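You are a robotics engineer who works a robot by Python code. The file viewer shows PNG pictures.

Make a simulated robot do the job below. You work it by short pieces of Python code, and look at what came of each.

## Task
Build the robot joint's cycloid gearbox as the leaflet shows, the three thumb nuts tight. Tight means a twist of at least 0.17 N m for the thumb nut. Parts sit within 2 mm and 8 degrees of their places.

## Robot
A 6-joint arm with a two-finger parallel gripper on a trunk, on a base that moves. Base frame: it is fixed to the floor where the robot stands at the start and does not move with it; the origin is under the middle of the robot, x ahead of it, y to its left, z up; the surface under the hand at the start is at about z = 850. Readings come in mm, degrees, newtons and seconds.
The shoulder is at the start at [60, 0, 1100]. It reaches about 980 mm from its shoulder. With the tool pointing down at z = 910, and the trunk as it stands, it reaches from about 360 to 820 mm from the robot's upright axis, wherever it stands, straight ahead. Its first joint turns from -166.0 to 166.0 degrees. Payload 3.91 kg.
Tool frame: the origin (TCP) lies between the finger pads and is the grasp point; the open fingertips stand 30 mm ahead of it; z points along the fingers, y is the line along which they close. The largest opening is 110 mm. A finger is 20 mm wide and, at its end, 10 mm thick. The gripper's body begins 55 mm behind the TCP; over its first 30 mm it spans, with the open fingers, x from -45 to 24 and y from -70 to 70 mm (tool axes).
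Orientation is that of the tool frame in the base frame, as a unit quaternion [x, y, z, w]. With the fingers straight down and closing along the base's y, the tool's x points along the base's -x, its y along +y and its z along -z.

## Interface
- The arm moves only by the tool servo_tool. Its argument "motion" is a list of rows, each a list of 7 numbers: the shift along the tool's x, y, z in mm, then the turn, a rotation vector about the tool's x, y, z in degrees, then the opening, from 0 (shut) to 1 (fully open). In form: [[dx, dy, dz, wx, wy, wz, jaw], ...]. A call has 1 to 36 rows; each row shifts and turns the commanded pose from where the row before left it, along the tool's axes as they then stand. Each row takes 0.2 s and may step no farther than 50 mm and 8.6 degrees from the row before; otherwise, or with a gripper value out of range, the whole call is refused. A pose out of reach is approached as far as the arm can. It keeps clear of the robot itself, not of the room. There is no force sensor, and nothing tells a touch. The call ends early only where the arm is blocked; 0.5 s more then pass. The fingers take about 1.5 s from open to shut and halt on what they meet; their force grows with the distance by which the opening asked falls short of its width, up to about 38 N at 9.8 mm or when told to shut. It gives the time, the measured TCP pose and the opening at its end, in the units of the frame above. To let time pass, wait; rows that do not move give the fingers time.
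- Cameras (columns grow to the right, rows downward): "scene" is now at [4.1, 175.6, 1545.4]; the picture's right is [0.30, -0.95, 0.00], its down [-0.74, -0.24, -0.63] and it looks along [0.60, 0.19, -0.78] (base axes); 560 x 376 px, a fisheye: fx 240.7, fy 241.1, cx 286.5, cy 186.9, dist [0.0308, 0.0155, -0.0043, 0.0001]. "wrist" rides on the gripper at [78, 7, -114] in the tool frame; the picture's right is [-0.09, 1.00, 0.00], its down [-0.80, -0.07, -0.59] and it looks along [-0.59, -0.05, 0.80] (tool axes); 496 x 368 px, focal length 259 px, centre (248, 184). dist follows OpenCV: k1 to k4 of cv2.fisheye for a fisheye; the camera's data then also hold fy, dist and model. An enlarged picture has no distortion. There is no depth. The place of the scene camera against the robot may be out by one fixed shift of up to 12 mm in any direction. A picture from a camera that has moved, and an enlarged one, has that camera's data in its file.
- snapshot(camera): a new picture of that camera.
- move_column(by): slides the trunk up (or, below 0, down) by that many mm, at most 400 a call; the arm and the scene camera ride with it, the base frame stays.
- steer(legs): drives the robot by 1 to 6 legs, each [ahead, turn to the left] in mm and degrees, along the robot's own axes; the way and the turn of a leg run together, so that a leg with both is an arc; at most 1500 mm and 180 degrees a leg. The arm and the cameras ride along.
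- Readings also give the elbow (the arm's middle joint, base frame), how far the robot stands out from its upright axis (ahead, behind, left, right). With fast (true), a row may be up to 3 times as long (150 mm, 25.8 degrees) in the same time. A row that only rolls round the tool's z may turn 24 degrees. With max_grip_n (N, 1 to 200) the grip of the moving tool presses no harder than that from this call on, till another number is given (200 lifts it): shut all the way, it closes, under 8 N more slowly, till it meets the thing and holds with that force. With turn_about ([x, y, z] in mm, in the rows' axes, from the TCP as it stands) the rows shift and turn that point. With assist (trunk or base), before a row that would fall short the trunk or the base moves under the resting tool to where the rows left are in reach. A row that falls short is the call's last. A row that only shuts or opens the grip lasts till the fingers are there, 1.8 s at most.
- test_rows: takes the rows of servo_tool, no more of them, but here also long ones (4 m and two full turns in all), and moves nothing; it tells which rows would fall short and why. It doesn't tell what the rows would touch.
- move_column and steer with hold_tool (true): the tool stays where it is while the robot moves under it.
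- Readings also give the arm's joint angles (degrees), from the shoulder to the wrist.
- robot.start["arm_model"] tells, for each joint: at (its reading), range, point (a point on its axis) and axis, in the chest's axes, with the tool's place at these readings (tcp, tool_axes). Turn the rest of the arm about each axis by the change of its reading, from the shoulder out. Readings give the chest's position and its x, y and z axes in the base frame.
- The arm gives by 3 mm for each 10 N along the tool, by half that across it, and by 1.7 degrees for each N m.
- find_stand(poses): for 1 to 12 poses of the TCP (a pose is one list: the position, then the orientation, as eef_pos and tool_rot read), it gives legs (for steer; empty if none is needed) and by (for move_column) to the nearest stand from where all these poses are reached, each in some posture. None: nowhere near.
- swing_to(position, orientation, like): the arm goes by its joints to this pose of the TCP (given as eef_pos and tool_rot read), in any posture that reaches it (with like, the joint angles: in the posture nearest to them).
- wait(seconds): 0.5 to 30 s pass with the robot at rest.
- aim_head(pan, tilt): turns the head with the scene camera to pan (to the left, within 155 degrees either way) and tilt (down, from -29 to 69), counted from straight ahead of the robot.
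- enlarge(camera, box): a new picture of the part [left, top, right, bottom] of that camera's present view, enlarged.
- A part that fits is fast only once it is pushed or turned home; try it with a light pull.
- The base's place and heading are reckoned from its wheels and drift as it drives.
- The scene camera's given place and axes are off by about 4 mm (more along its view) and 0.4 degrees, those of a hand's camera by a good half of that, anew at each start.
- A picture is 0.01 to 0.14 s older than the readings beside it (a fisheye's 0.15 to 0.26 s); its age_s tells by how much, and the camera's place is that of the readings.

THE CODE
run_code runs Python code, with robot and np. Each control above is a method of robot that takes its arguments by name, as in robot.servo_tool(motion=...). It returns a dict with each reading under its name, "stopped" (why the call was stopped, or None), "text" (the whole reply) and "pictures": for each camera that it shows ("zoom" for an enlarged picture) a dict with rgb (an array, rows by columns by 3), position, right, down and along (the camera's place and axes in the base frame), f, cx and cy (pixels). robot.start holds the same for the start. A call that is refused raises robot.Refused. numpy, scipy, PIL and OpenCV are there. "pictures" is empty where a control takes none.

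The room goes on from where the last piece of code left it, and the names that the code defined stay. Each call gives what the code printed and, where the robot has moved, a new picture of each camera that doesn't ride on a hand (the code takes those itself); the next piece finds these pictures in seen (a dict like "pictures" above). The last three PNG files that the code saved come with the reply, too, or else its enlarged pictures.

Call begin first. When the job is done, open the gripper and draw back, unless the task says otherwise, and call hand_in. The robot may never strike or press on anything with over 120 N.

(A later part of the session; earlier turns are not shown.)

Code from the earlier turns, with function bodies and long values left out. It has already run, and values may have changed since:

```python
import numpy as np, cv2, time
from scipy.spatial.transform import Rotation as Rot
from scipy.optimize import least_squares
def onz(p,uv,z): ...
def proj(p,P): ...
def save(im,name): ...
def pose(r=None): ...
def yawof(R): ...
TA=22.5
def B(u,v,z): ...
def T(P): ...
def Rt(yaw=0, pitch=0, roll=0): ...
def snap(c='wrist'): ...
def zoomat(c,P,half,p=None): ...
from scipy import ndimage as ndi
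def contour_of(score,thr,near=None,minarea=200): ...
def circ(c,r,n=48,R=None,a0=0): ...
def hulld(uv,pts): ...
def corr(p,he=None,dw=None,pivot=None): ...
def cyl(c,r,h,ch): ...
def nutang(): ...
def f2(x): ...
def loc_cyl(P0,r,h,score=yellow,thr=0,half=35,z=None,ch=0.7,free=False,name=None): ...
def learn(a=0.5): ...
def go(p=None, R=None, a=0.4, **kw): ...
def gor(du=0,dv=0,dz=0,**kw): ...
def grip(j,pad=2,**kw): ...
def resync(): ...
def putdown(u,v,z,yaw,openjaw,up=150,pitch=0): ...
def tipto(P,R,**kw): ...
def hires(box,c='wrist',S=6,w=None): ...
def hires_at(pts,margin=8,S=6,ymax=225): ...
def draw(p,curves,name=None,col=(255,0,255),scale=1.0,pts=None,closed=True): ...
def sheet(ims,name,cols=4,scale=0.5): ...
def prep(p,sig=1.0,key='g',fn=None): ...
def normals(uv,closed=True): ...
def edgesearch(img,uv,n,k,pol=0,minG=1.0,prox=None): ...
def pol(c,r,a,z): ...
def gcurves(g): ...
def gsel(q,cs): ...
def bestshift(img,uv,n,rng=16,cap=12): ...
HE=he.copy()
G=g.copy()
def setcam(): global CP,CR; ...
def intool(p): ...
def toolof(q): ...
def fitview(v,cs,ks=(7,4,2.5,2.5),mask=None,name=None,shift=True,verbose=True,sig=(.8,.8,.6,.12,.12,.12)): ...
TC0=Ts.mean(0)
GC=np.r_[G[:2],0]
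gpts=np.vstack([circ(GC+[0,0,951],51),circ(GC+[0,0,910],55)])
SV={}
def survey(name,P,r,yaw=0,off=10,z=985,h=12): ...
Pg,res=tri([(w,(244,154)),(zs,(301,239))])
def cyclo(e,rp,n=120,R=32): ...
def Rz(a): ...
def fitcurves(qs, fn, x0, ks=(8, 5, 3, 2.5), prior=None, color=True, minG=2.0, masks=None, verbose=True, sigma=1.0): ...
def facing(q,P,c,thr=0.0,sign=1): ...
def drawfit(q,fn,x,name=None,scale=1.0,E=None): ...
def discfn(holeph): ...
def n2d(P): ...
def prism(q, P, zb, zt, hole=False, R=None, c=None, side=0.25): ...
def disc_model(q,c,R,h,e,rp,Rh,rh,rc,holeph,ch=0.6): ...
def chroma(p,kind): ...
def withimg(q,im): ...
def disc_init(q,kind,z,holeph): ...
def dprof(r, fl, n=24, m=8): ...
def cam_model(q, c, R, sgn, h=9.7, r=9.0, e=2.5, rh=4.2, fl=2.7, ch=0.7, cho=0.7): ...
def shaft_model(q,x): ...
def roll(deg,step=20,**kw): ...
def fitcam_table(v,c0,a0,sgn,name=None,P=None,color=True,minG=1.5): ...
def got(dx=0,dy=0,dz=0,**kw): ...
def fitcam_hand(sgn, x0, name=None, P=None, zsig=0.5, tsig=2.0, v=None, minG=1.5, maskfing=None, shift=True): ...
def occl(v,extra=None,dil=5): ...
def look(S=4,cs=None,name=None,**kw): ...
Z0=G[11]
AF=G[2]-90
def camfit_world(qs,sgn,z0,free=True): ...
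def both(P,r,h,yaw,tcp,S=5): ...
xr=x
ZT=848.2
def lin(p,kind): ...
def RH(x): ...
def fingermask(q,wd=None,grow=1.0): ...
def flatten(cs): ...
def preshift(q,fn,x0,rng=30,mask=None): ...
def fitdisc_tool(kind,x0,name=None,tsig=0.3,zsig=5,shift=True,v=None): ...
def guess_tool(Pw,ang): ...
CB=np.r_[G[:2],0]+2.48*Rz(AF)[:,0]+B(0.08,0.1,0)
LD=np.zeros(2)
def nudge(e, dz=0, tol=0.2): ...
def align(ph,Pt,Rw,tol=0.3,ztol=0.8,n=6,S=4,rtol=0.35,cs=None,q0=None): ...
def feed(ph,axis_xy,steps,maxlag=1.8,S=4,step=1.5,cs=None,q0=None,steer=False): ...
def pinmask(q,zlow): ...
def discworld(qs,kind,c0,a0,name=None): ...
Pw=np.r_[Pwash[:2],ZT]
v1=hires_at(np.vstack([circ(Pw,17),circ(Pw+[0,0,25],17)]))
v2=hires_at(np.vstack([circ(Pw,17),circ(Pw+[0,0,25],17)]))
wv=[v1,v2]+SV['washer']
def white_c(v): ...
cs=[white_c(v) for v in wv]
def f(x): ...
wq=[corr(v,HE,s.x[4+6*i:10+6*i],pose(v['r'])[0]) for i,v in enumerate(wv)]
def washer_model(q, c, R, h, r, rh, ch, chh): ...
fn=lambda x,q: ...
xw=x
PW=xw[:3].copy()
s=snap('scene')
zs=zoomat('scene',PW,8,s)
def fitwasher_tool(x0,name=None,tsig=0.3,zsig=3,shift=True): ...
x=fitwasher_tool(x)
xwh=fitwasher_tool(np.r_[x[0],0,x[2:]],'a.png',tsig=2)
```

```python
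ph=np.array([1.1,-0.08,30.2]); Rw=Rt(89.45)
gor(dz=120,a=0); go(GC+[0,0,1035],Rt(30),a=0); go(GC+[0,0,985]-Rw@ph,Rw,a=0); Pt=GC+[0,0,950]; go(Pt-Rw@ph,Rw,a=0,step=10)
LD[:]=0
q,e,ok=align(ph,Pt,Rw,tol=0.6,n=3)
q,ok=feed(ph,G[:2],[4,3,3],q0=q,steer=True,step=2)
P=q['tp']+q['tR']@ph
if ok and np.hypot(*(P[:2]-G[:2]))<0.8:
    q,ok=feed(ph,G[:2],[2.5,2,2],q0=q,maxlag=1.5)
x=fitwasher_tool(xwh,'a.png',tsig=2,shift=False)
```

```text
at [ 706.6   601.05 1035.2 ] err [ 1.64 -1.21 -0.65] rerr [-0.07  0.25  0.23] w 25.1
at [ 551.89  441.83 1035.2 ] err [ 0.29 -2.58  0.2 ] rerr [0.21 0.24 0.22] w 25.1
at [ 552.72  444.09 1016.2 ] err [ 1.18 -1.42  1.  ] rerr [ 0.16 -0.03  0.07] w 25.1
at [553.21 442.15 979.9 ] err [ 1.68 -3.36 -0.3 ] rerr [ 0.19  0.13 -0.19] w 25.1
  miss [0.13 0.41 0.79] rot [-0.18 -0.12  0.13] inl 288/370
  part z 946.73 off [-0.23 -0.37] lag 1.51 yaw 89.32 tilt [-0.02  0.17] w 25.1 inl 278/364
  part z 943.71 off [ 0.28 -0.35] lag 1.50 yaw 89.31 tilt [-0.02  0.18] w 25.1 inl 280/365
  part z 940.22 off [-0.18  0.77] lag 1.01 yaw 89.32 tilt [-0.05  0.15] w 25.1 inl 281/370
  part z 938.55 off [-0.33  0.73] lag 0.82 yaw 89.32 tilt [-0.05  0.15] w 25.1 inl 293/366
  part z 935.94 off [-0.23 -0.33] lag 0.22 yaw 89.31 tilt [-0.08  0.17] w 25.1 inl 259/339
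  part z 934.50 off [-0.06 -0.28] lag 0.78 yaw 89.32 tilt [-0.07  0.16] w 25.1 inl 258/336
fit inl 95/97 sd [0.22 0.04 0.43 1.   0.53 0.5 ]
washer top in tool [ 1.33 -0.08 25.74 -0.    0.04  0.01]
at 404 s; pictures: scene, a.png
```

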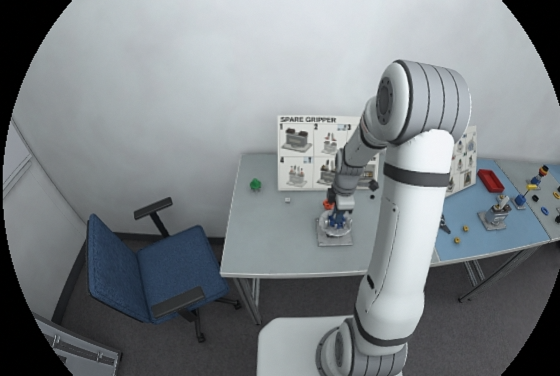

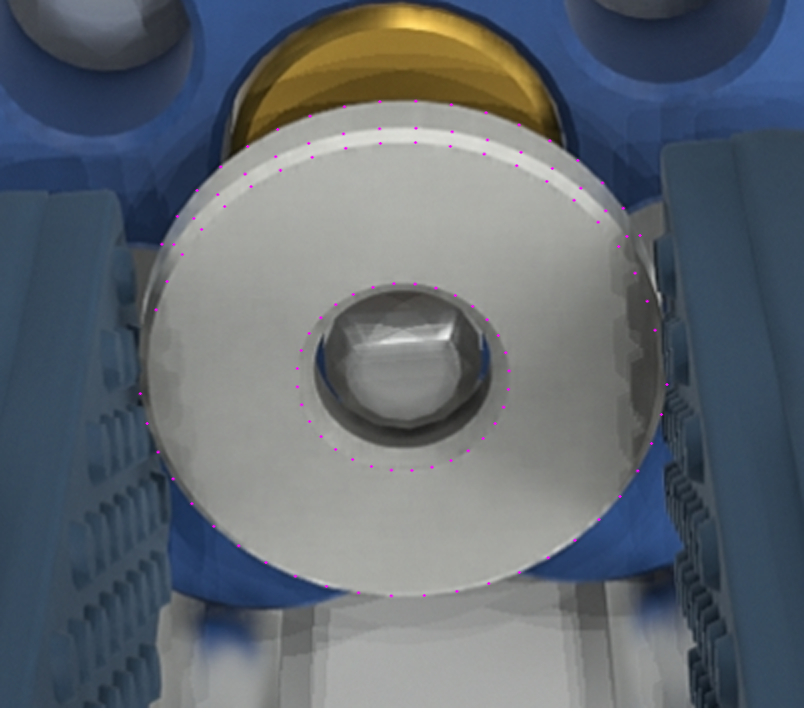

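```python
q,ok=feed(ph,G[:2],[4,4,3.5],q0=q,maxlag=1.5)
P=q['tp']+q['tR']@ph
if ok:
    if P[2]>921.6: q,ok=feed(ph,G[:2],[P[2]-921.0],q0=q,maxlag=1.5)
    grip(30/110,pad=3)
    gor(dz=8,a=0,step=3); gor(dz=35,a=0,step=8); grip(0.7)
    q=look(S=5); save(q,'a.png')
    def fn(x,q):
        cs=washer_model(q,x[:3],Rot.from_rotvec(np.radians([x[3],x[4],0])).as_matrix(),4.0,13.0,4.3,0.5,0.9); return cs[:3]
    x,E=fitcurves([q],fn,np.r_[G[:2],Z0+14,0,0],color=False,ks=(6,4,2.5,2),masks=[pinmask(q,Z0+14)],prior=lambda x:x[3:]/2); print(T(np.r_[x[:2]-G[:2],x[2]-Z0]),x[3:])
```

```text
part z 930.21 off [-0.12 -0.13] lag -0.29 yaw 89.31 tilt [-0.05  0.17] w 25.1 inl 261/333
  part z 926.38 off [-0.18 -0.09] lag -0.12 yaw 89.31 tilt [-0.05  0.14] w 25.1 inl 246/327
  part z 922.51 off [-0.34  0.02] lag -0.48 yaw 89.31 tilt [-0.09  0.16] w 25.1 inl 249/328
  part z 921.69 off [-0.25  0.02] lag 0.69 yaw 89.30 tilt [-0.02  0.15] w 25.1 inl 237/329
width 30.0
at [551.7  443.21 959.  ] err [ 0.3  -3.    0.31] rerr [ 0.1   0.06 -0.19] w 30.1
at [551.84 443.26 994.5 ] err [ 0.43 -2.95  0.81] rerr [ 0.1   0.06 -0.19] w 30.1
width 76.9
true [550.6  445.5  994.83] yaw 89.33 tilt [-0.02  0.12] | true-cmd [-0.8  -0.71  1.14] true-read [-1.78  1.17 -0.47] inl 333/429
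fit inl 60/60 sd [0.09 0.26 0.7  0.86 0.93]
[-0.21 -0.21 14.  ] [0.03 0.08]
at 412 s; pictures: scene, a.png
```

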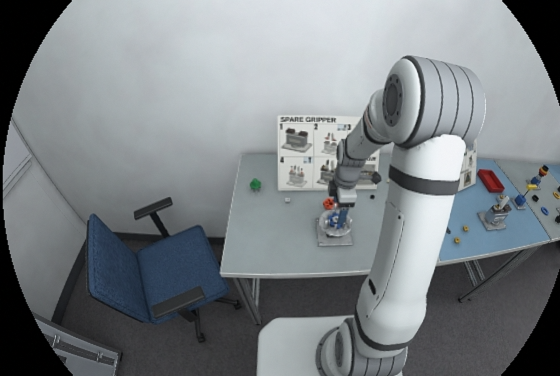

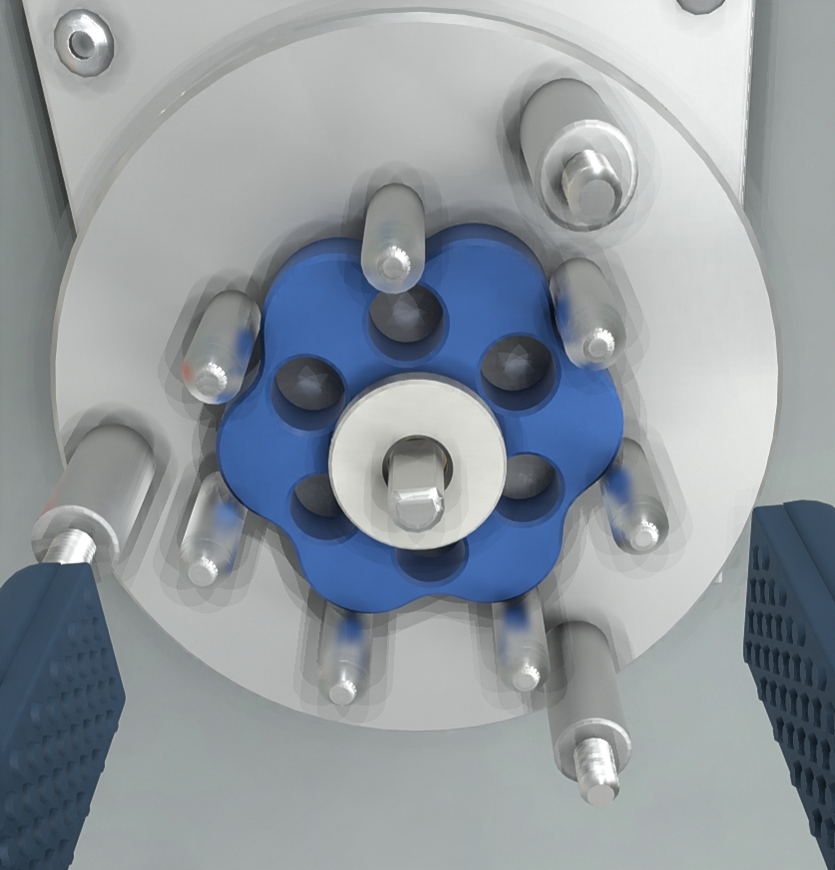

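```python
CAMP=dict(h=10.0,r=9.0,e=2.5,rh=4.22,fl=2.84,ch=0.81,cho=0.78)
Pk=B(712.5,251.5,ZT)
gor(dz=50,a=0); go(B(600,350,1060),Rt(0),a=0,jaw=0.3); go(Pk+[0,0,170],Rt(0),a=0); go(Pk+[0,0,75],a=0); go(Pk+[0,0,52],a=0,step=8)
def boost(v):
    v=dict(v); f=v['rgb'].astype(np.float32); v['rgb']=np.clip(110*np.log(np.maximum(f,12)/14),0,255).astype(np.uint8); v.pop('g',None); v.pop('c',None); return v
def fitcam_tool(sgn,x0,name=None,zsig=3,tsig=0.3,shift=True,hide=False):
    x0=np.array(x0,float); w=snap(); uv=proj(intool(w),np.vstack([circ(x0[:3],15),circ(x0[:3]-[0,0,10],15)]))
    v=hires([uv[:,0].min(),uv[:,1].min(),uv[:,0].max(),min(212,uv[:,1].max())],w=w); q=intool(boost(v) if sgn<0 else v); fm=fingermask(q,grow=0.3)
    fn=lambda x,q:cam_model(q,x[:3],RH(x),sgn,**CAMP)
    xs=preshift(q,fn,x0,40,fm) if shift else x0
    x,E=fitcurves([q],fn,xs,color=False,ks=(5,3,2.5,2),masks=[fm],minG=1.2,prior=lambda x:np.r_[(x[2]-x0[2])/zsig,x[4:]/tsig])
    if name: drawfit(q,fn,x,name,2)
    print('cam in tool',x); return x
xk=fitcam_tool(-1,[-2.5,0,52,180,0,0],'a.png')
```

```text
at [ 552.58  444.8  1043.  ] err [ 1.17 -1.42 -0.69] rerr [ 0.13  0.22 -0.19] w 76.9
at [ 601.3   348.41 1060.6 ] err [ 1.3  -1.59  0.6 ] rerr [0.25 0.07 0.1 ] w 32.7
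at [ 713.28  248.99 1017.8 ] err [ 0.78 -2.51 -0.4 ] rerr [0.25 0.07 0.23] w 32.7
at [714.14 249.5  925.5 ] err [ 1.64 -2.    2.3 ] rerr [0.25 0.07 0.23] w 32.7
at [712.85 250.04 901.5 ] err [ 0.35 -1.46  1.3 ] rerr [0.25 0.07 0.23] w 32.7
fit inl 147/153 sd [0.17 0.06 0.33 0.91 0.27 0.24]
cam in tool [ -2.24  -0.44  53.69 181.01   0.02   0.03]
at 420 s; pictures: scene, a.png
```

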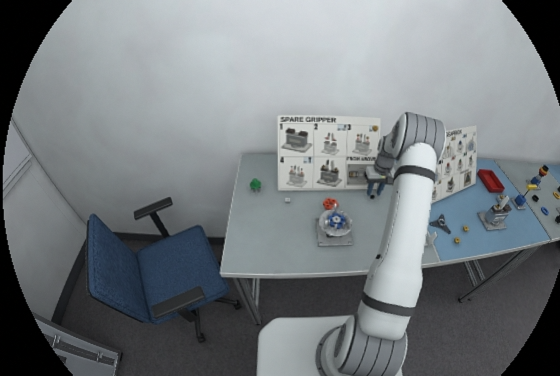

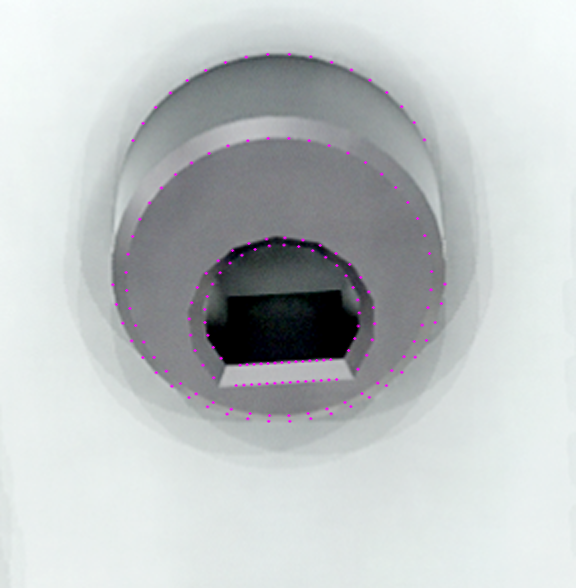

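```python
def cam_model(q,c,R,sgn,h=9.7,r=9.0,e=2.5,rh=4.2,fl=2.7,ch=0.7,cho=0.7):
    o=np.array([sgn*e,0,0]); out=prism(q,circ(o,r,48),cho if sgn>0 else 0.6,h-cho,R=R,c=c)
    if sgn<0: out[0]=(out[0][0],np.zeros(48,bool))
    out.append((circ(o+[0,0,h],r-cho,48)@R.T+c,None))
    for rr,ff,z in [(rh+ch,fl+ch,h),(rh,fl,h-ch)]:
        for P in dprof(rr,ff,m=14): out.append(((P+[0,0,z])@R.T+c,None,False))
    return out
xk=fitcam_tool(-1,xk)
got(xk[0]+2.5,xk[1],10,step=5); got(0,0,xk[2]-10-34.3,step=4)
xk=fitcam_tool(-1,np.r_[-2.5,0,34.3,xk[3:]]); xk_free=xk.copy()
grip(0,max_grip_n=30)
gor(dz=20,a=0,step=6)
xk=fitcam_tool(-1,np.r_[xk[0],0,xk[2:]],'a.png',tsig=1.5,zsig=0.7)
```

```text
fit inl 135/137 sd [0.19 0.06 0.36 0.95 0.27 0.25]
cam in tool [ -2.41  -0.45  54.   181.05   0.05  -0.07]
at [713.99 249.67 891.4 ] err [ 1.58 -1.38  1.2 ] rerr [0.25 0.07 0.23] w 32.7
at [715.21 248.95 882.2 ] err [ 2.8 -2.1  1.7] rerr [0.25 0.07 0.23] w 32.7
fit inl 139/139 sd [0.18 0.06 0.3  0.88 0.26 0.24]
cam in tool [ -2.35   0.56  34.56 181.02   0.05  -0.09]
width 16.8
at [713.36 249.18 900.6 ] err [ 0.94 -1.87  0.1 ] rerr [0.13 0.09 0.23] w 16.8
fit inl 129/131 sd [0.19 0.1  0.29 0.98 0.54 0.38]
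cam in tool [ -2.94  -0.16  35.01 180.69   0.15  -0.39]
at 424 s; pictures: scene, a.png
```

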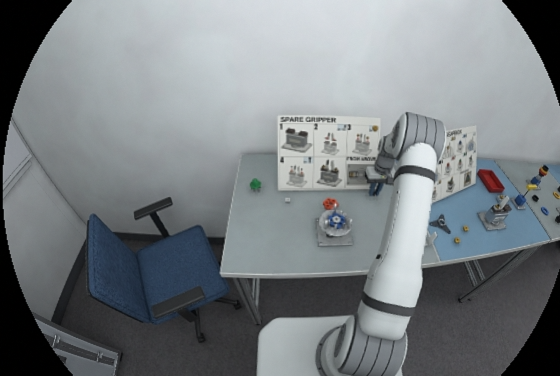

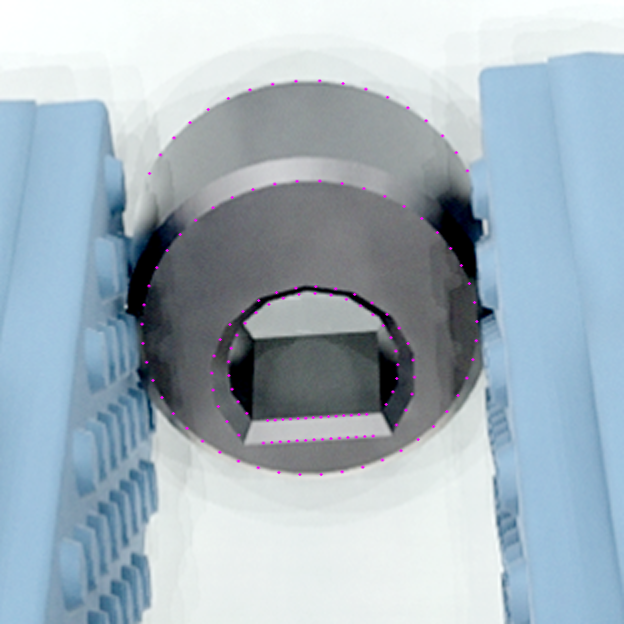

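```python
ph=np.array([-2.8,-0.12,34.8]); Rw=Rt(-89.75)
gor(dz=60,a=0); gor(du=-40,dz=80,a=0); go(GC+[0,0,1040],Rt(-45),a=0); go(GC+[0,0,985]-Rw@ph,Rw,a=0); Pt=GC+[0,0,950]; go(Pt-Rw@ph,Rw,a=0,step=10)
LD[:]=0
q,e,ok=align(ph,Pt,Rw,tol=0.6,n=4)
q,ok=feed(ph,G[:2],[4,3,3],q0=q,steer=True,step=2,maxlag=2.5)
P=q['tp']+q['tR']@ph
if ok and np.hypot(*(P[:2]-G[:2]))<0.8:
    q,ok=feed(ph,G[:2],[2.5,2,2,3],q0=q,maxlag=1.8)
x=fitcam_tool(-1,xk,'a.png',tsig=1.5,zsig=0.7,shift=False)
```

```text
at [714.56 248.68 962.3 ] err [ 2.15 -2.37  1.8 ] rerr [0.27 0.18 0.23] w 16.8
at [ 673.5   248.59 1041.4 ] err [ 1.08 -2.46  0.9 ] rerr [0.27 0.18 0.23] w 16.8
at [ 552.66  441.08 1041.6 ] err [ 1.06 -3.33  1.6 ] rerr [ 0.19 -0.13  0.01] w 16.8
at [ 553.51  444.95 1019.9 ] err [ 1.8  -2.26  0.1 ] rerr [ 0.03  0.16 -0.07] w 16.8
at [552.87 444.46 985.3 ] err [ 1.16 -2.75  0.5 ] rerr [ 0.03  0.16 -0.  ] w 16.8
  miss [ 0.34  0.56 -0.97] rot [-0.07 -0.09 -0.01] inl 257/324
  miss [ 0.22  0.56 -0.34] rot [-0.08 -0.09 -0.  ] inl 255/329
  miss [-0.04 -0.48 -0.04] rot [-0.1  -0.09 -0.01] inl 259/327
  part z 945.80 off [0.37 0.48] lag -0.24 yaw -89.74 tilt [-0.14  0.1 ] w 16.8 inl 260/326
  part z 942.62 off [-0.04 -0.55] lag -0.42 yaw -89.73 tilt [-0.13  0.09] w 16.8 inl 260/326
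  part z 940.02 off [0.35 0.49] lag -0.02 yaw -89.75 tilt [-0.09  0.09] w 16.8 inl 258/331
  part z 938.19 off [-0.44  0.58] lag 0.67 yaw -89.73 tilt [-0.07  0.08] w 16.8 inl 259/335
  part z 936.39 off [-0.19  0.58] lag 0.87 yaw -89.73 tilt [-0.08  0.08] w 16.8 inl 254/332
  part z 935.02 off [-0.05  0.34] lag 1.49 yaw -89.73 tilt [-0.05  0.05] w 16.8 inl 261/330
  part z 930.61 off [ 0.07 -0.08] lag 0.08 yaw -89.73 tilt [-0.11  0.09] w 16.8 inl 251/329
fit inl 118/121 sd [0.19 0.1  0.3  0.97 0.56 0.4 ]
cam in tool [ -2.91  -0.17  34.92 180.93   0.15  -0.42]
at 438 s; pictures: scene, a.png
```

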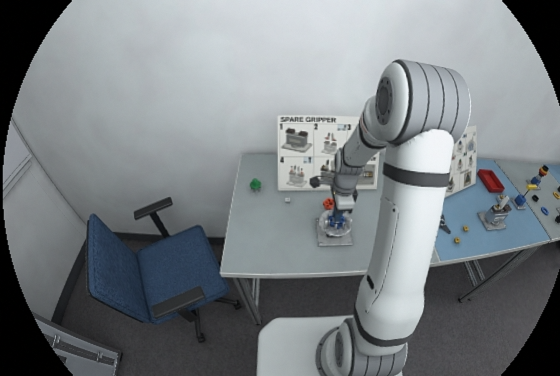

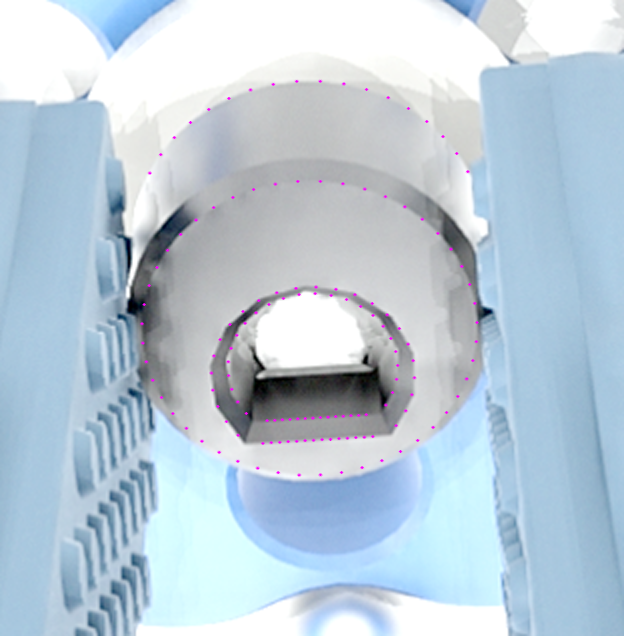

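```python
q,ok=feed(ph,G[:2],[4,2,1.5,1.5,1.5],q0=q,maxlag=2.2)
gor(dz=2,a=0); grip(22.5/110,pad=3)
gor(dz=10,a=0,step=4); gor(dz=30,a=0,step=10); grip(0.8)
qa=look(S=6); save(qa,'a.png')
go(GC+[0,0,995],Rt(0),a=0); qb=look(S=6)
def topfit(qs):
    def fn(x,q):
        P=circ(x[:3],8.22,48); sh=proj(q,np.vstack([circ(np.r_[G[:2],933],5.4,16),circ(np.r_[G[:2],937.4],4.6,16)])); return [(P,hulld(sh,proj(q,P))>0)]
    c=GC-2.5*Rz(AF)[:,0]+[0,0,Z0+24]
    x,E=fitcurves(qs,fn,c,ks=(6,4,2.5),color=False,minG=1.2); print(T(x-GC-[0,0,Z0])); return x,fn
qq=[boost(qa),boost(qb)]; xkt,fn=topfit(qq)
ims=[]
for q_ in qq:
    uv=proj(q_,np.r_[G[:2],930]); im=drawfit(q_,fn,xkt,scale=2); u,v=(uv*2).astype(int); ims.append(im[v-260:v+300,u-260:u+260])
sheet(ims,'b.png',2,1)
```

```text
part z 926.52 off [ 0.26 -0.19] lag -0.09 yaw -89.74 tilt [-0.09  0.06] w 16.8 inl 243/317
  part z 925.24 off [-0.25 -0.22] lag 0.63 yaw -89.74 tilt [-0.03  0.07] w 16.8 inl 242/324
  part z 922.23 off [-0.2  -1.57] lag -0.88 yaw -89.71 tilt [-0.16 -0.  ] w 16.8 inl 146/334
  part z 921.57 off [-0.12 -1.6 ] lag -0.04 yaw -89.74 tilt [-0.1 -0. ] w 16.8 inl 142/333
  part z 923.00 off [-0.03 -0.24] lag 2.89 yaw -89.74 tilt [-0.01  0.06] w 16.8 inl 243/331
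at [553.45 445.08 958.3 ] err [ 1.87 -2.32  2.28] rerr [ 0.1   0.06 -0.  ] w 16.8
width 23.0
at [553.21 444.75 966.6 ] err [ 1.63 -2.65  0.58] rerr [ 0.03  0.16 -0.  ] w 23.0
at [551.92 445.29 998.  ] err [ 0.33 -2.12  1.98] rerr [ 0.1   0.06 -0.  ] w 23.0
width 87.8
true [551.61 447.1  997.02] yaw -89.72 tilt [-0.11  0.07] | true-cmd [ 0.03 -0.3   0.99] true-read [-0.12  1.74 -0.48] inl 323/436
at [553.   442.67 995.9 ] err [ 1.39 -1.74  0.9 ] rerr [0.   0.   0.23] w 87.8
true [551.69 444.09 995.67] yaw 0.21 tilt [-0.09 -0.  ] | true-cmd [ 0.09 -0.32  0.67] true-read [-1.3   1.41 -0.23] inl 339/442
fit inl 72/85 sd [0.04 0.04 0.11]
[-0.04  2.59 23.96]
at 450 s; pictures: scene, a.png, b.png
```

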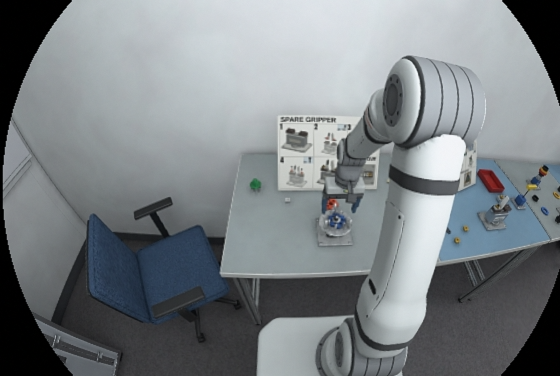

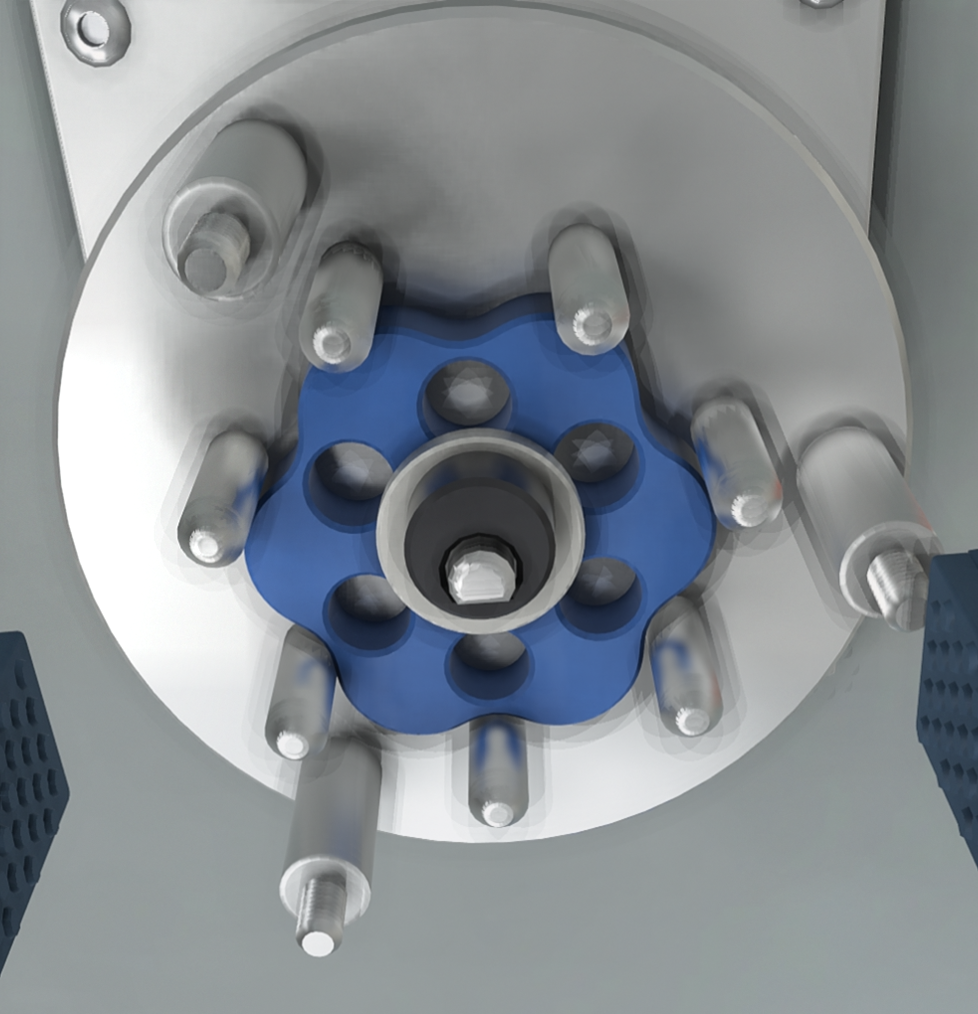

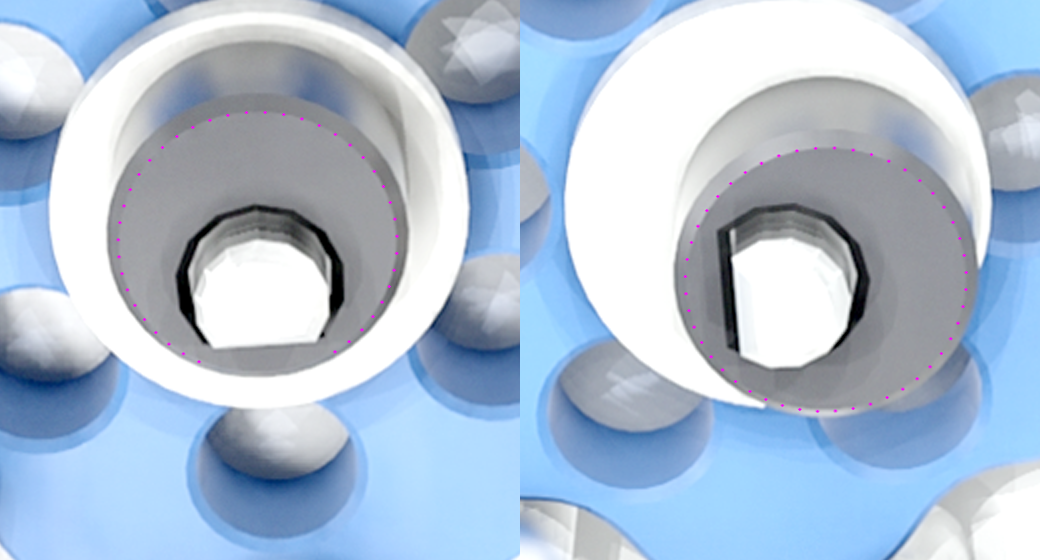

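```python
def look(S=4,cs=None,name=None,verbose=True,**kw):
    v=hires_at(gpts,margin=2,S=S,ymax=215); m=occl(v); cs=cs or gcurves(G)
    q=fitview(v,cs,mask=m,verbose=False,**kw)
    if q['inl']<0.68*q['n']:
        # restart from the commanded pose and from shifted heights
        for dz in (0,1.5,-1.5,3):
            v2=dict(v); pc=v['cp']+[0,0,dz]; R0=v['cR']@Rot.from_rotvec(TC0[3:]).as_matrix()
            v2['position']=pc+v['cR']@TC0[:3]; v2['right'],v2['down'],v2['along']=R0.T
            q2=fitview(v2,cs,mask=m,verbose=False,**kw)
            if q2['inl']>q['inl']: q=q2
            if q['inl']>=0.68*q['n']: break
    if verbose: print('true',T(q['tp']),'yaw %.2f'%((yawof(q['tR'])-TA+180)%360-180),'tilt',np.degrees(T(q['tR'][:,2]))[:2],'| true-cmd',T(q['tp']-v['cp']),'inl %d/%d'%(q['inl'],q['n']))
    if name: draw(q,[c for _,c in cs],name)
    return q
Pr=np.r_[xr[:2],ZT]; ar=xr[2]
go(GC+[0,0,1030],a=0,jaw=0.66); go(Pr+[0,0,180],Rt(-46.47),a=0); go(Pr+[0,0,80],a=0,step=25); go(Pr+[0,0,60],a=0,step=10)
xd=fitdisc_tool('red',guess_tool(Pr,ar+120),'a.png')
s=snap('scene'); save(zoomat('scene',Pr+B(-40,0,60),28,s),'b.png')
```

```text
at [ 552.78  442.66 1030.8 ] err [ 1.17 -1.75  0.8 ] rerr [ 0.09 -0.13  0.23] w 72.7
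at [ 680.34  435.49 1026.8 ] err [ 1.1  -0.26 -1.4 ] rerr [0.1  0.35 0.07] w 72.7
at [680.32 433.88 928.9 ] err [ 1.08 -1.87  0.7 ] rerr [0.1  0.35 0.18] w 72.7
at [680.22 434.14 908.8 ] err [ 0.97 -1.61  0.6 ] rerr [0.1  0.35 0.18] w 72.7
fit inl 248/248 sd [0.08 0.03 0.15 0.1  0.18 0.16]
red in tool [-0.52 -0.24 60.3  90.13 -0.14 -0.13]
at 455 s; pictures: scene, a.png, b.png
```

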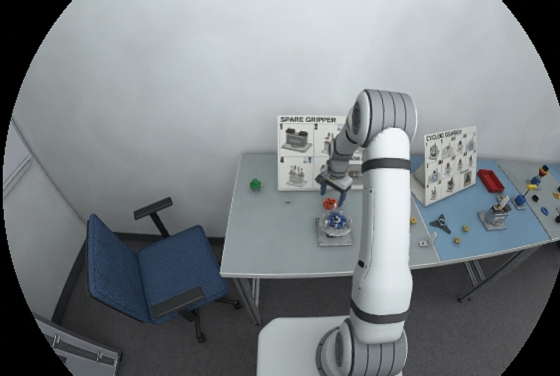

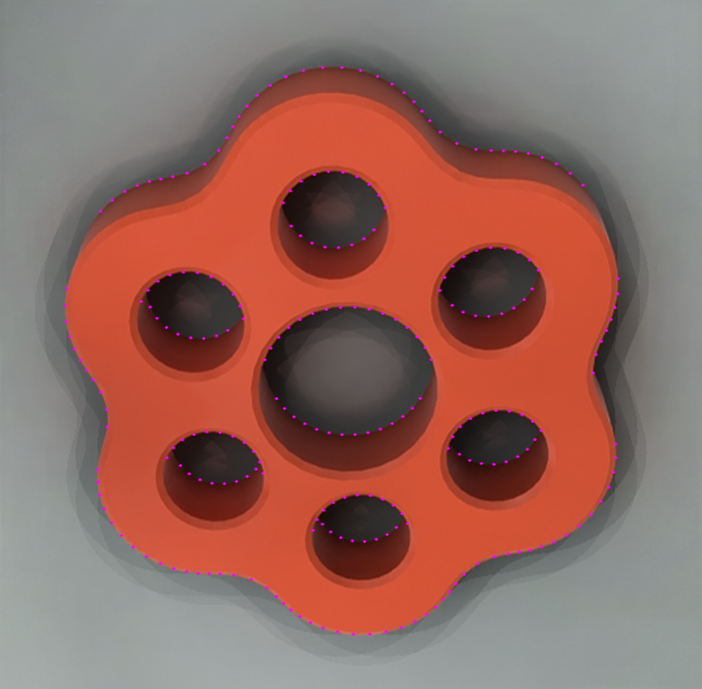

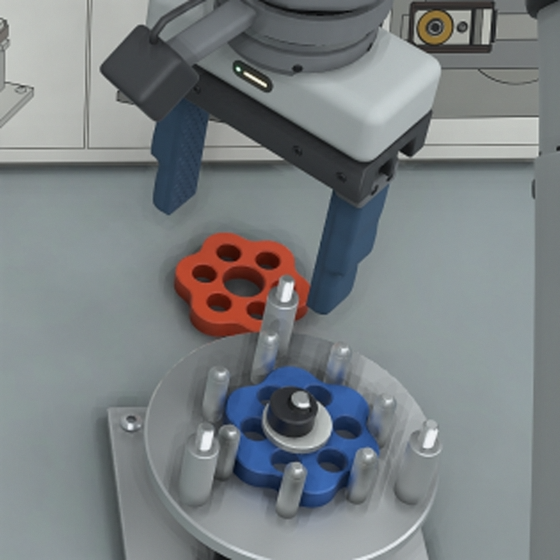

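```python
got(xd[0]*0.5,0,14,step=6); got(0,0,xd[2]-14-37.0,step=4)
xd=fitdisc_tool('red',np.r_[0,0,37,xd[3:]])
if xd[2]>37.7:
    got(0,0,xd[2]-37.2); xd=fitdisc_tool('red',np.r_[xd[:2],37,xd[3:]])
assert 35.5<xd[2]<37.8
grip(0,max_grip_n=20)
gor(dz=20,a=0,step=6)
xd=fitdisc_tool('red',np.r_[xd[0],0,xd[2:]],'a.png',tsig=2)
```

```text
at [680.46 434.47 894.8 ] err [ 1.03 -1.09  0.6 ] rerr [0.1  0.35 0.18] w 72.7
at [679.89 434.38 884.9 ] err [ 0.46 -1.18  0.  ] rerr [0.1  0.35 0.18] w 72.7
fit inl 248/248 sd [0.07 0.03 0.12 0.09 0.15 0.14]
red in tool [-0.05 -0.73 37.34 90.13 -0.13 -0.11]
width 54.2
at [681.33 434.22 905.8 ] err [ 1.9  -1.34  0.9 ] rerr [0.1  0.35 0.18] w 54.2
fit inl 220/222 sd [0.1  0.03 0.16 0.1  0.18 0.18]
red in tool [-0.46 -0.07 36.75 89.89 -0.12 -0.26]
at 460 s; pictures: scene, a.png
```

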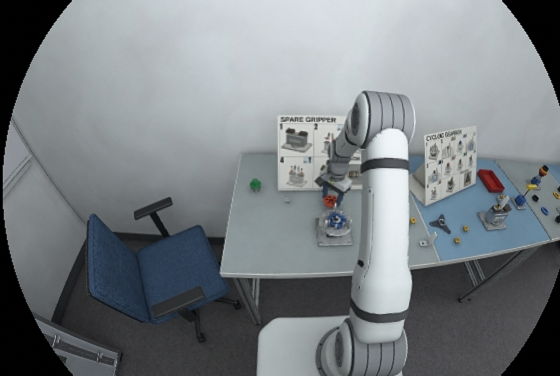

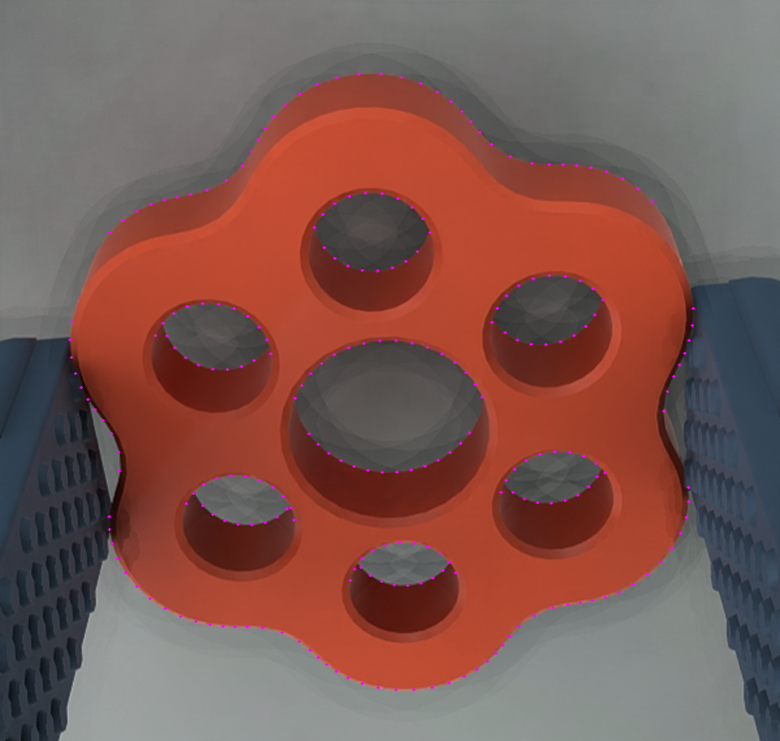

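```python
ph=xd[:3].copy(); Rw=Rt(59.6-180+xd[3]); CR_=GC+B(-0.02,2.55,0)
gor(dz=115,a=0); go(CR_+[0,0,985]-Rw@ph,Rw,a=0); Pt=CR_+[0,0,956]; go(Pt-Rw@ph,Rw,a=0,step=8)
LD[:]=0
q,e,ok=align(ph,Pt,Rw,tol=0.6,n=4)
q,ok=feed(ph,CR_[:2],[6,5,4,3],q0=q,steer=True,step=2,maxlag=2.5)
xd2=fitdisc_tool('red',xd,tsig=2,shift=False)
draw(q,[c for _,c in gcurves(G)],'a.png')
s=snap('scene'); save(zoomat('scene',CB+[0,0,935],18,s),'b.png')
```

```text
at [ 680.29  434.32 1021.5 ] err [ 0.87 -1.24  1.6 ] rerr [0.   0.   0.18] w 54.2
at [ 552.47  446.36 1021.2 ] err [ 1.25 -0.9  -0.55] rerr [-0.    0.26  0.1 ] w 54.2
at [553.1  446.31 993.7 ] err [ 1.88 -0.94  0.95] rerr [-0.    0.26  0.1 ] w 54.2
  miss [-0.3  -0.36 -1.01] rot [ 0.04 -0.23  0.05] inl 287/338
  miss [-0.16  0.7  -0.87] rot [ 0.04 -0.22  0.04] inl 297/342
  miss [-0.36  0.23  0.51] rot [ 0.04 -0.22  0.04] inl 284/336
  part z 949.78 off [-0.45 -0.15] lag 0.29 yaw -30.55 tilt [-0.22 -0.06] w 54.2 inl 286/331
  part z 944.04 off [-0.   -0.13] lag -0.45 yaw -30.55 tilt [-0.25 -0.04] w 54.2 inl 278/329
  part z 940.84 off [-0.56 -0.11] lag 0.35 yaw -30.56 tilt [-0.23 -0.03] w 54.2 inl 287/340
  part z 937.46 off [-0.13 -0.06] lag -0.03 yaw -30.55 tilt [-0.2  -0.05] w 54.2 inl 262/328
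fit inl 223/223 sd [0.1  0.03 0.17 0.1  0.18 0.18]
red in tool [-0.41 -0.07 36.68 89.88 -0.16 -0.1 ]
at 469 s; pictures: scene, a.png, b.png
```

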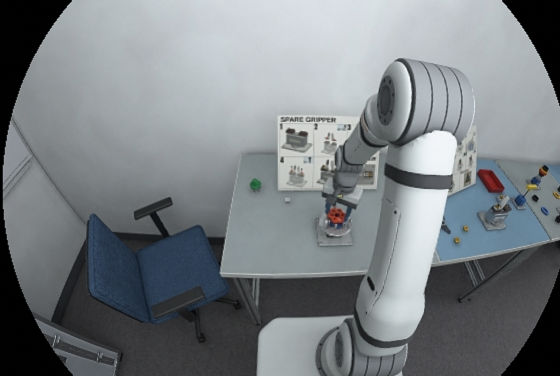

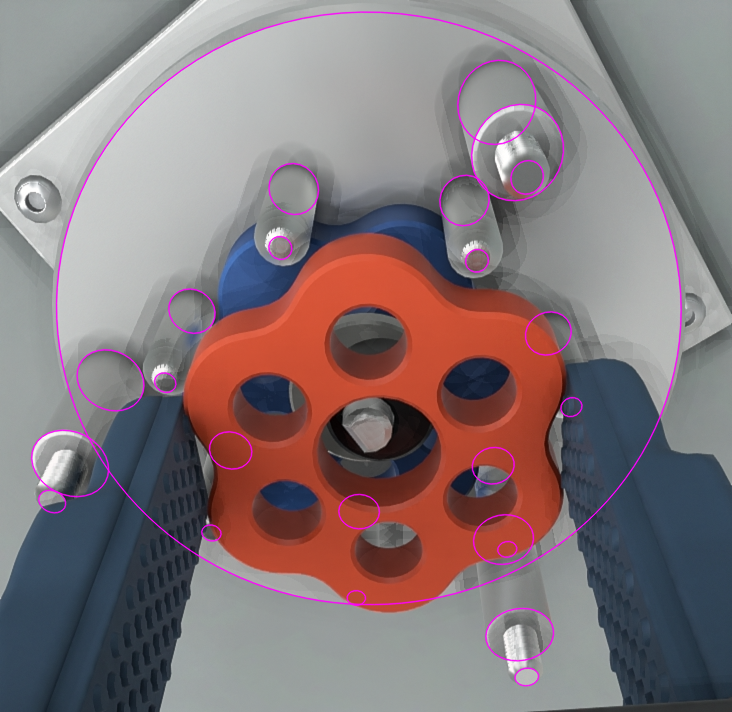

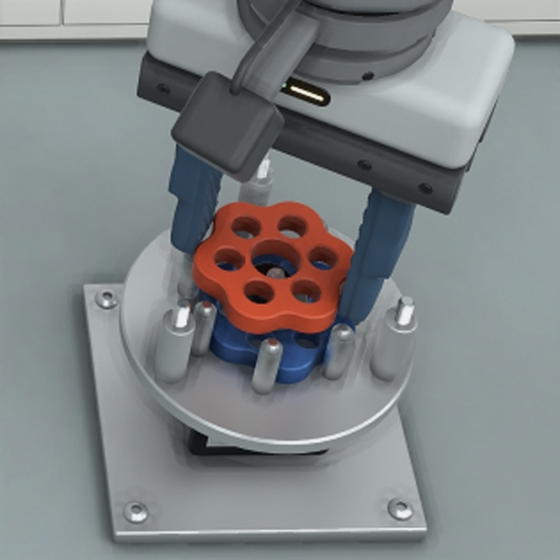

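```python
q,ok=feed(ph,CR_[:2],[2.5,2.0],q0=q,steer=True,step=2,maxlag=1.6)
P=q['tp']+q['tR']@ph
if P[2]<934.2 and np.hypot(*(P[:2]-CR_[:2]))<0.8:
    grip(59.5/110,pad=4)
    gor(dz=6,a=0,step=3); gor(dz=20,a=0,step=6); grip(1.0)
    q=look(S=5); save(q,'a.png')
    xred=discworld([q],'red',CR_+[0,0,Z0+14],AF+30)
s=snap('scene'); save(zoomat('scene',CB+[0,0,935],18,s),'b.png')
```

```text
part z 935.26 off [ 0.43 -0.06] lag 0.31 yaw -30.55 tilt [-0.19 -0.06] w 54.2 inl 265/338
  part z 932.76 off [-0.45 -0.02] lag -0.20 yaw -30.54 tilt [-0.19 -0.03] w 54.2 inl 265/343
width 59.1
at [552.86 445.22 976.6 ] err [ 1.32 -2.2   1.85] rerr [-0.    0.26  0.1 ] w 59.2
at [553.56 444.82 997.5 ] err [ 2.02 -2.59  2.75] rerr [-0.05  0.15  0.1 ] w 59.2
width 109.9
true [552.1  447.33 995.76] yaw -30.56 tilt [-0.19 -0.04] | true-cmd [ 0.56 -0.09  1.01] inl 350/439
fit inl 197/197 sd [0.1  0.04 0.21 0.12 0.27 0.22]
red off axis [-0.08  2.57  0.  ] above plate 14.46 ang -60.97 tilt [0.05 0.21]
at 475 s; pictures: scene, a.png, b.png
```

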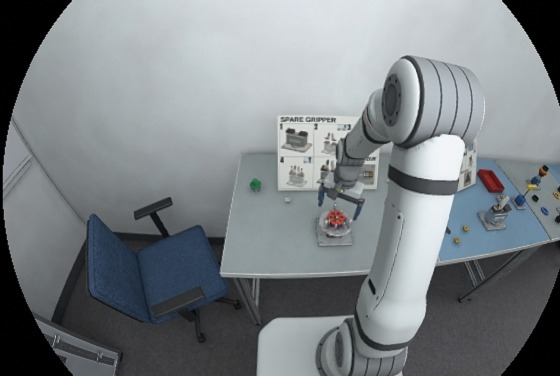

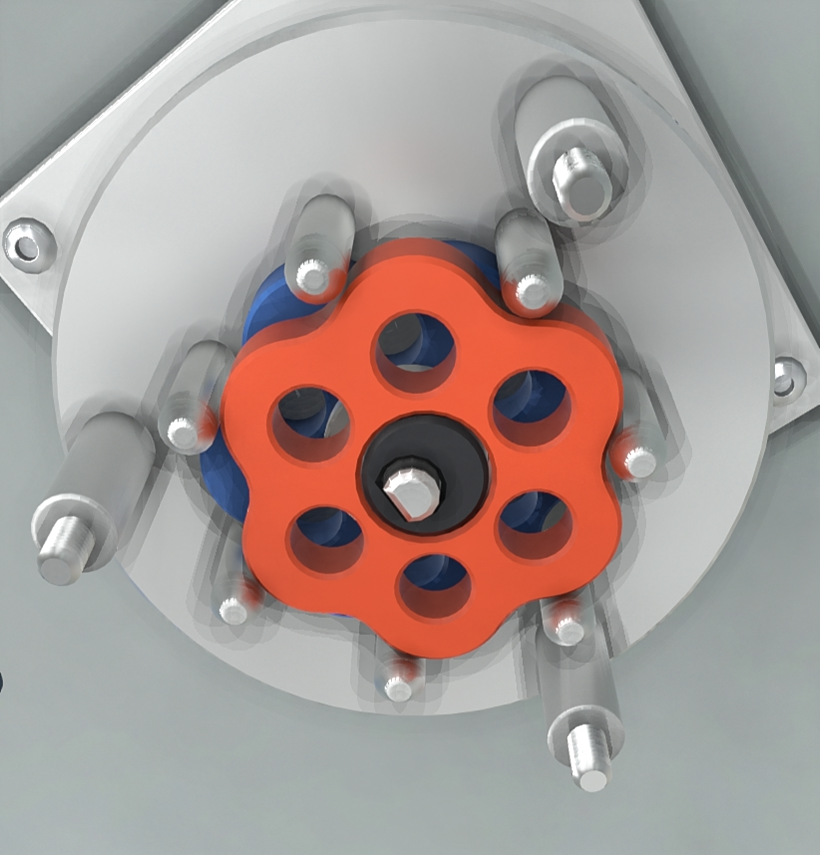

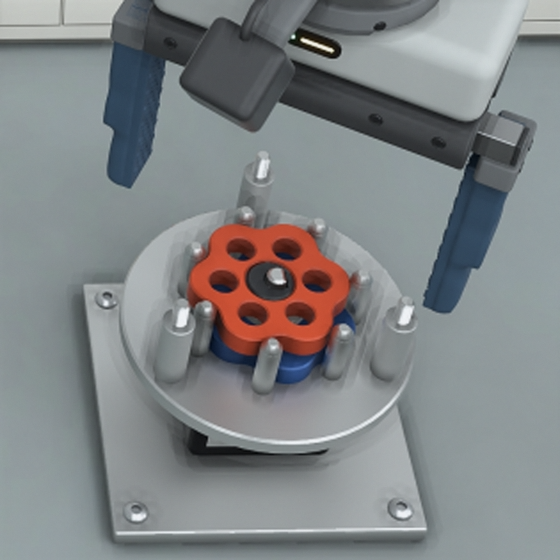

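```python
gor(dz=45,a=0); go(B(700,730,1060),Rt(10),a=0,jaw=0.6)
w=corr(snap()); save(w,'w.png')
Pg0=np.r_[Pg[:2],ZT]; hp=np.vstack([circ(Pg0,25),circ(Pg0+[0,0,55],25)])
hv=[]
for yw,pt,off,z in [(10,0,-25,990),(70,0,-20,1000),(-50,0,-20,1000),(10,25,-55,975),(40,25,-55,975)]:
    R=Rt(yw,pt); d=Rt(yw)[:,0]
    go(np.r_[Pg[:2],z]-d*off,R,a=0,quiet=True); hv.append(hires_at(hp,margin=5,ymax=212))
go(np.r_[Pg[:2],1000]+B(-30,0,0),Rt(10),a=0)
sheet(hv,'a.png',3,0.75)
```

```text
at [ 552.27  445.36 1041.  ] err [ 0.73 -2.06  1.25] rerr [-0.05  0.15  0.1 ] w 109.9
at [ 702.34  728.48 1061.5 ] err [ 2.34 -1.52  1.5 ] rerr [-0.11  0.01  0.02] w 66.1
at [ 747.51  729.36 1001.4 ] err [ 0.22 -0.75  1.4 ] rerr [ 0.    0.   -0.23] w 66.1
at 492 s; pictures: scene, w.png, a.png
```

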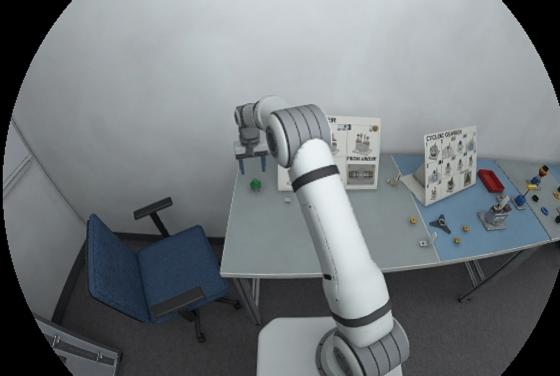

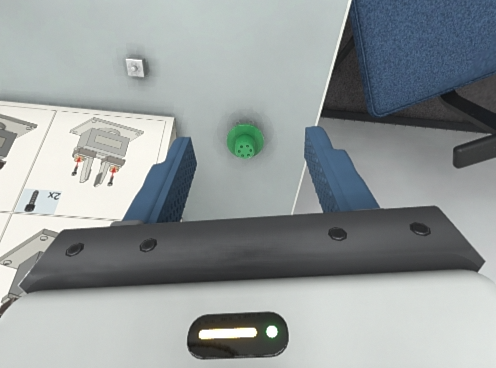

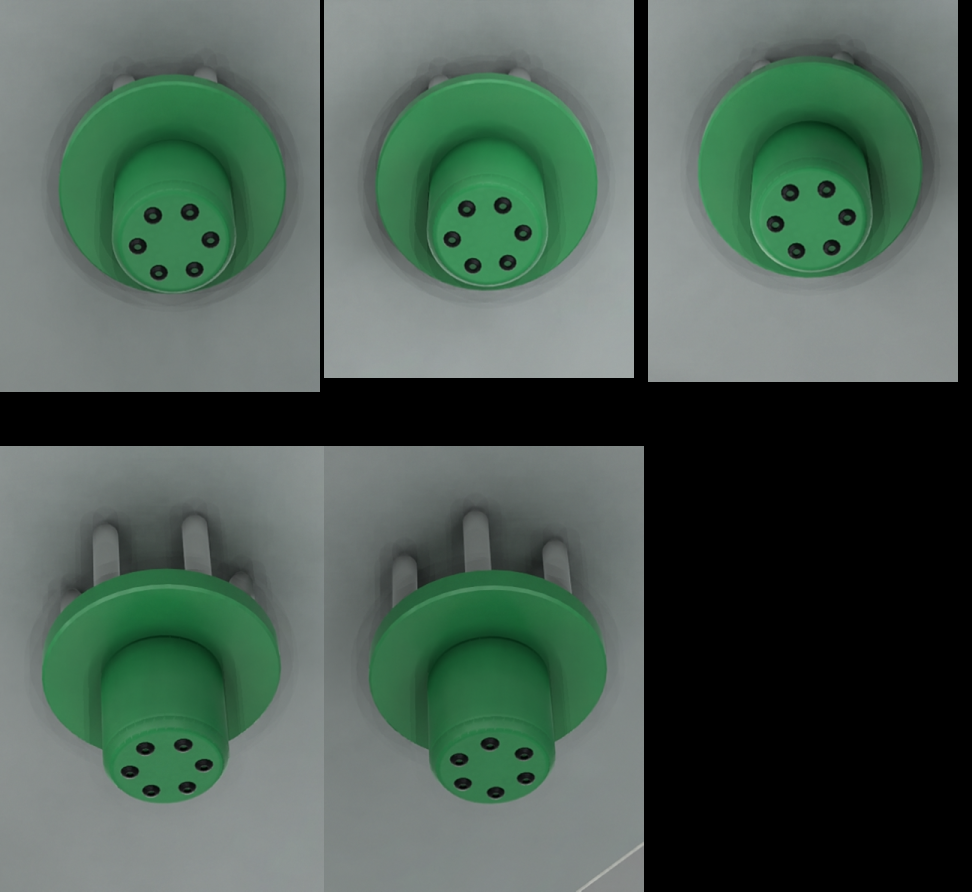

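```python
def rings(v):
    f=cv2.GaussianBlur(v['rgb'].astype(np.float32),(0,0),0.8); gr=f[...,1]-f[...,0]
    body=ndi.binary_fill_holes(gr>25); m=ndi.binary_fill_holes(body&(gr<28)&(f[...,1]<75))
    lab,n=ndi.label(m); out=[]
    for i in range(1,n+1):
        a=(lab==i).sum()
        if 120<a<2500: out.append((a,)+ndi.center_of_mass(lab==i)[::-1])
    out=sorted(out)[::-1][:6]; return np.array([o[1:] for o in out])
hv2=hv+SV['green']; RG=[rings(v) for v in hv2]; print([len(r) for r in RG])
P0=onz(corr(hv2[0]),RG[0],898); c=P0.mean(0); a0=np.degrees(np.angle(np.exp(6j*np.arctan2(*(P0-c)[:,1::-1].T)).sum()))/6; print(T(c),a0-TA)
def ringpts(x): return np.array([pol(x[:2],x[4],x[3]+60*k,x[2]) for k in range(6)])
IDX=[]
for v,r in zip(hv2,RG):
    uv=proj(corr(v),ringpts(np.r_[c,a0,6.5])); uv+=r.mean(0)-uv.mean(0); IDX.append([np.linalg.norm(uv-p,axis=1).argmin() for p in r])
def f(x):
    out=[]
    for i,v in enumerate(hv2):
        dw=x[5+6*i:11+6*i]; out.append(((proj(corr(v,HE,dw,pose(v['r'])[0]),ringpts(x))[IDX[i]]-RG[i])/0.4).ravel()); out.append(dw/[.7,.7,.6,.12,.12,.12])
    return np.concatenate(out)
s=least_squares(f,np.r_[c,a0,6.5,np.zeros(6*len(hv2))]); xg=s.x[:5].copy(); print(T(xg[:3]),xg[3]-TA,xg[4],s.cost,np.sqrt(np.diag(np.linalg.inv(s.jac.T@s.jac)))[:5])
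hq=[corr(v,HE,s.x[5+6*i:11+6*i],pose(v['r'])[0]) for i,v in enumerate(hv2)]
def hub_model(q,c,R,P,pins=True,boss=True):
    # c: centre of the top face
    rf,zf1,zf0,rb,rp,Rp,zp,dap=P[:8]; out=[]
    bs=proj(q,np.vstack([circ((0,0,0),rb+0.3,24),circ((0,0,zf1),rb+0.3,24)])@R.T+c)
    fl=prism(q,circ((0,0,0),rf,72),zf0+0.5,zf1-0.5,R=R,c=c)
    out+=[(W,m&(hulld(bs,proj(q,W))>2)) for W,m in fl]
    W=circ((0,0,zf1-0.5),rf,72)@R.T+c; out.append((W,facing(q,W,W.mean(0),0.25)))
    if boss:
        W=circ((0,0,zf1),rb,48)@R.T+c; out.append((W,facing(q,W,W.mean(0),0.1)))
    if pins:
        fs=proj(q,np.vstack([circ((0,0,zf0),rf+0.3,36),circ((0,0,zf1),rf+0.3,36)])@R.T+c); cam=R.T@(q['position']-c)
        for k in range(6):
            o=pol((0,0),Rp,dap+60*k,0); d=cam-o; t=np.array([-d[1],d[0],0]); t/=np.linalg.norm(t)
            for sg in (1,-1):
                W=(o+sg*rp*t+np.c_[np.zeros((10,2)),np.linspace(zp+5,zf0,10)])@R.T+c; out.append((W,(hulld(fs,proj(q,W))>2)&(o@cam>0),False))
    return out
HP0=np.array([22,-21,-25,11,2.5,17.5,ZT-xg[2],0])
sheet([drawfit(q,lambda x,q:hub_model(q,xg[:3],Rz(xg[3]),x),HP0,scale=1.3) for q in (hq[0],hq[3],hq[4])],'a.png',3,1)
```

```text
[6, 6, 6, 6, 6, 6, 6]
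[777.94 732.99 898.  ] -19.275749110192873
[777.3  732.46 898.11] -19.272542628992504 6.951130114772507 6.983265137703842 [0.41 0.36 0.72 0.09 0.03]
at 492 s; pictures: a.png
```

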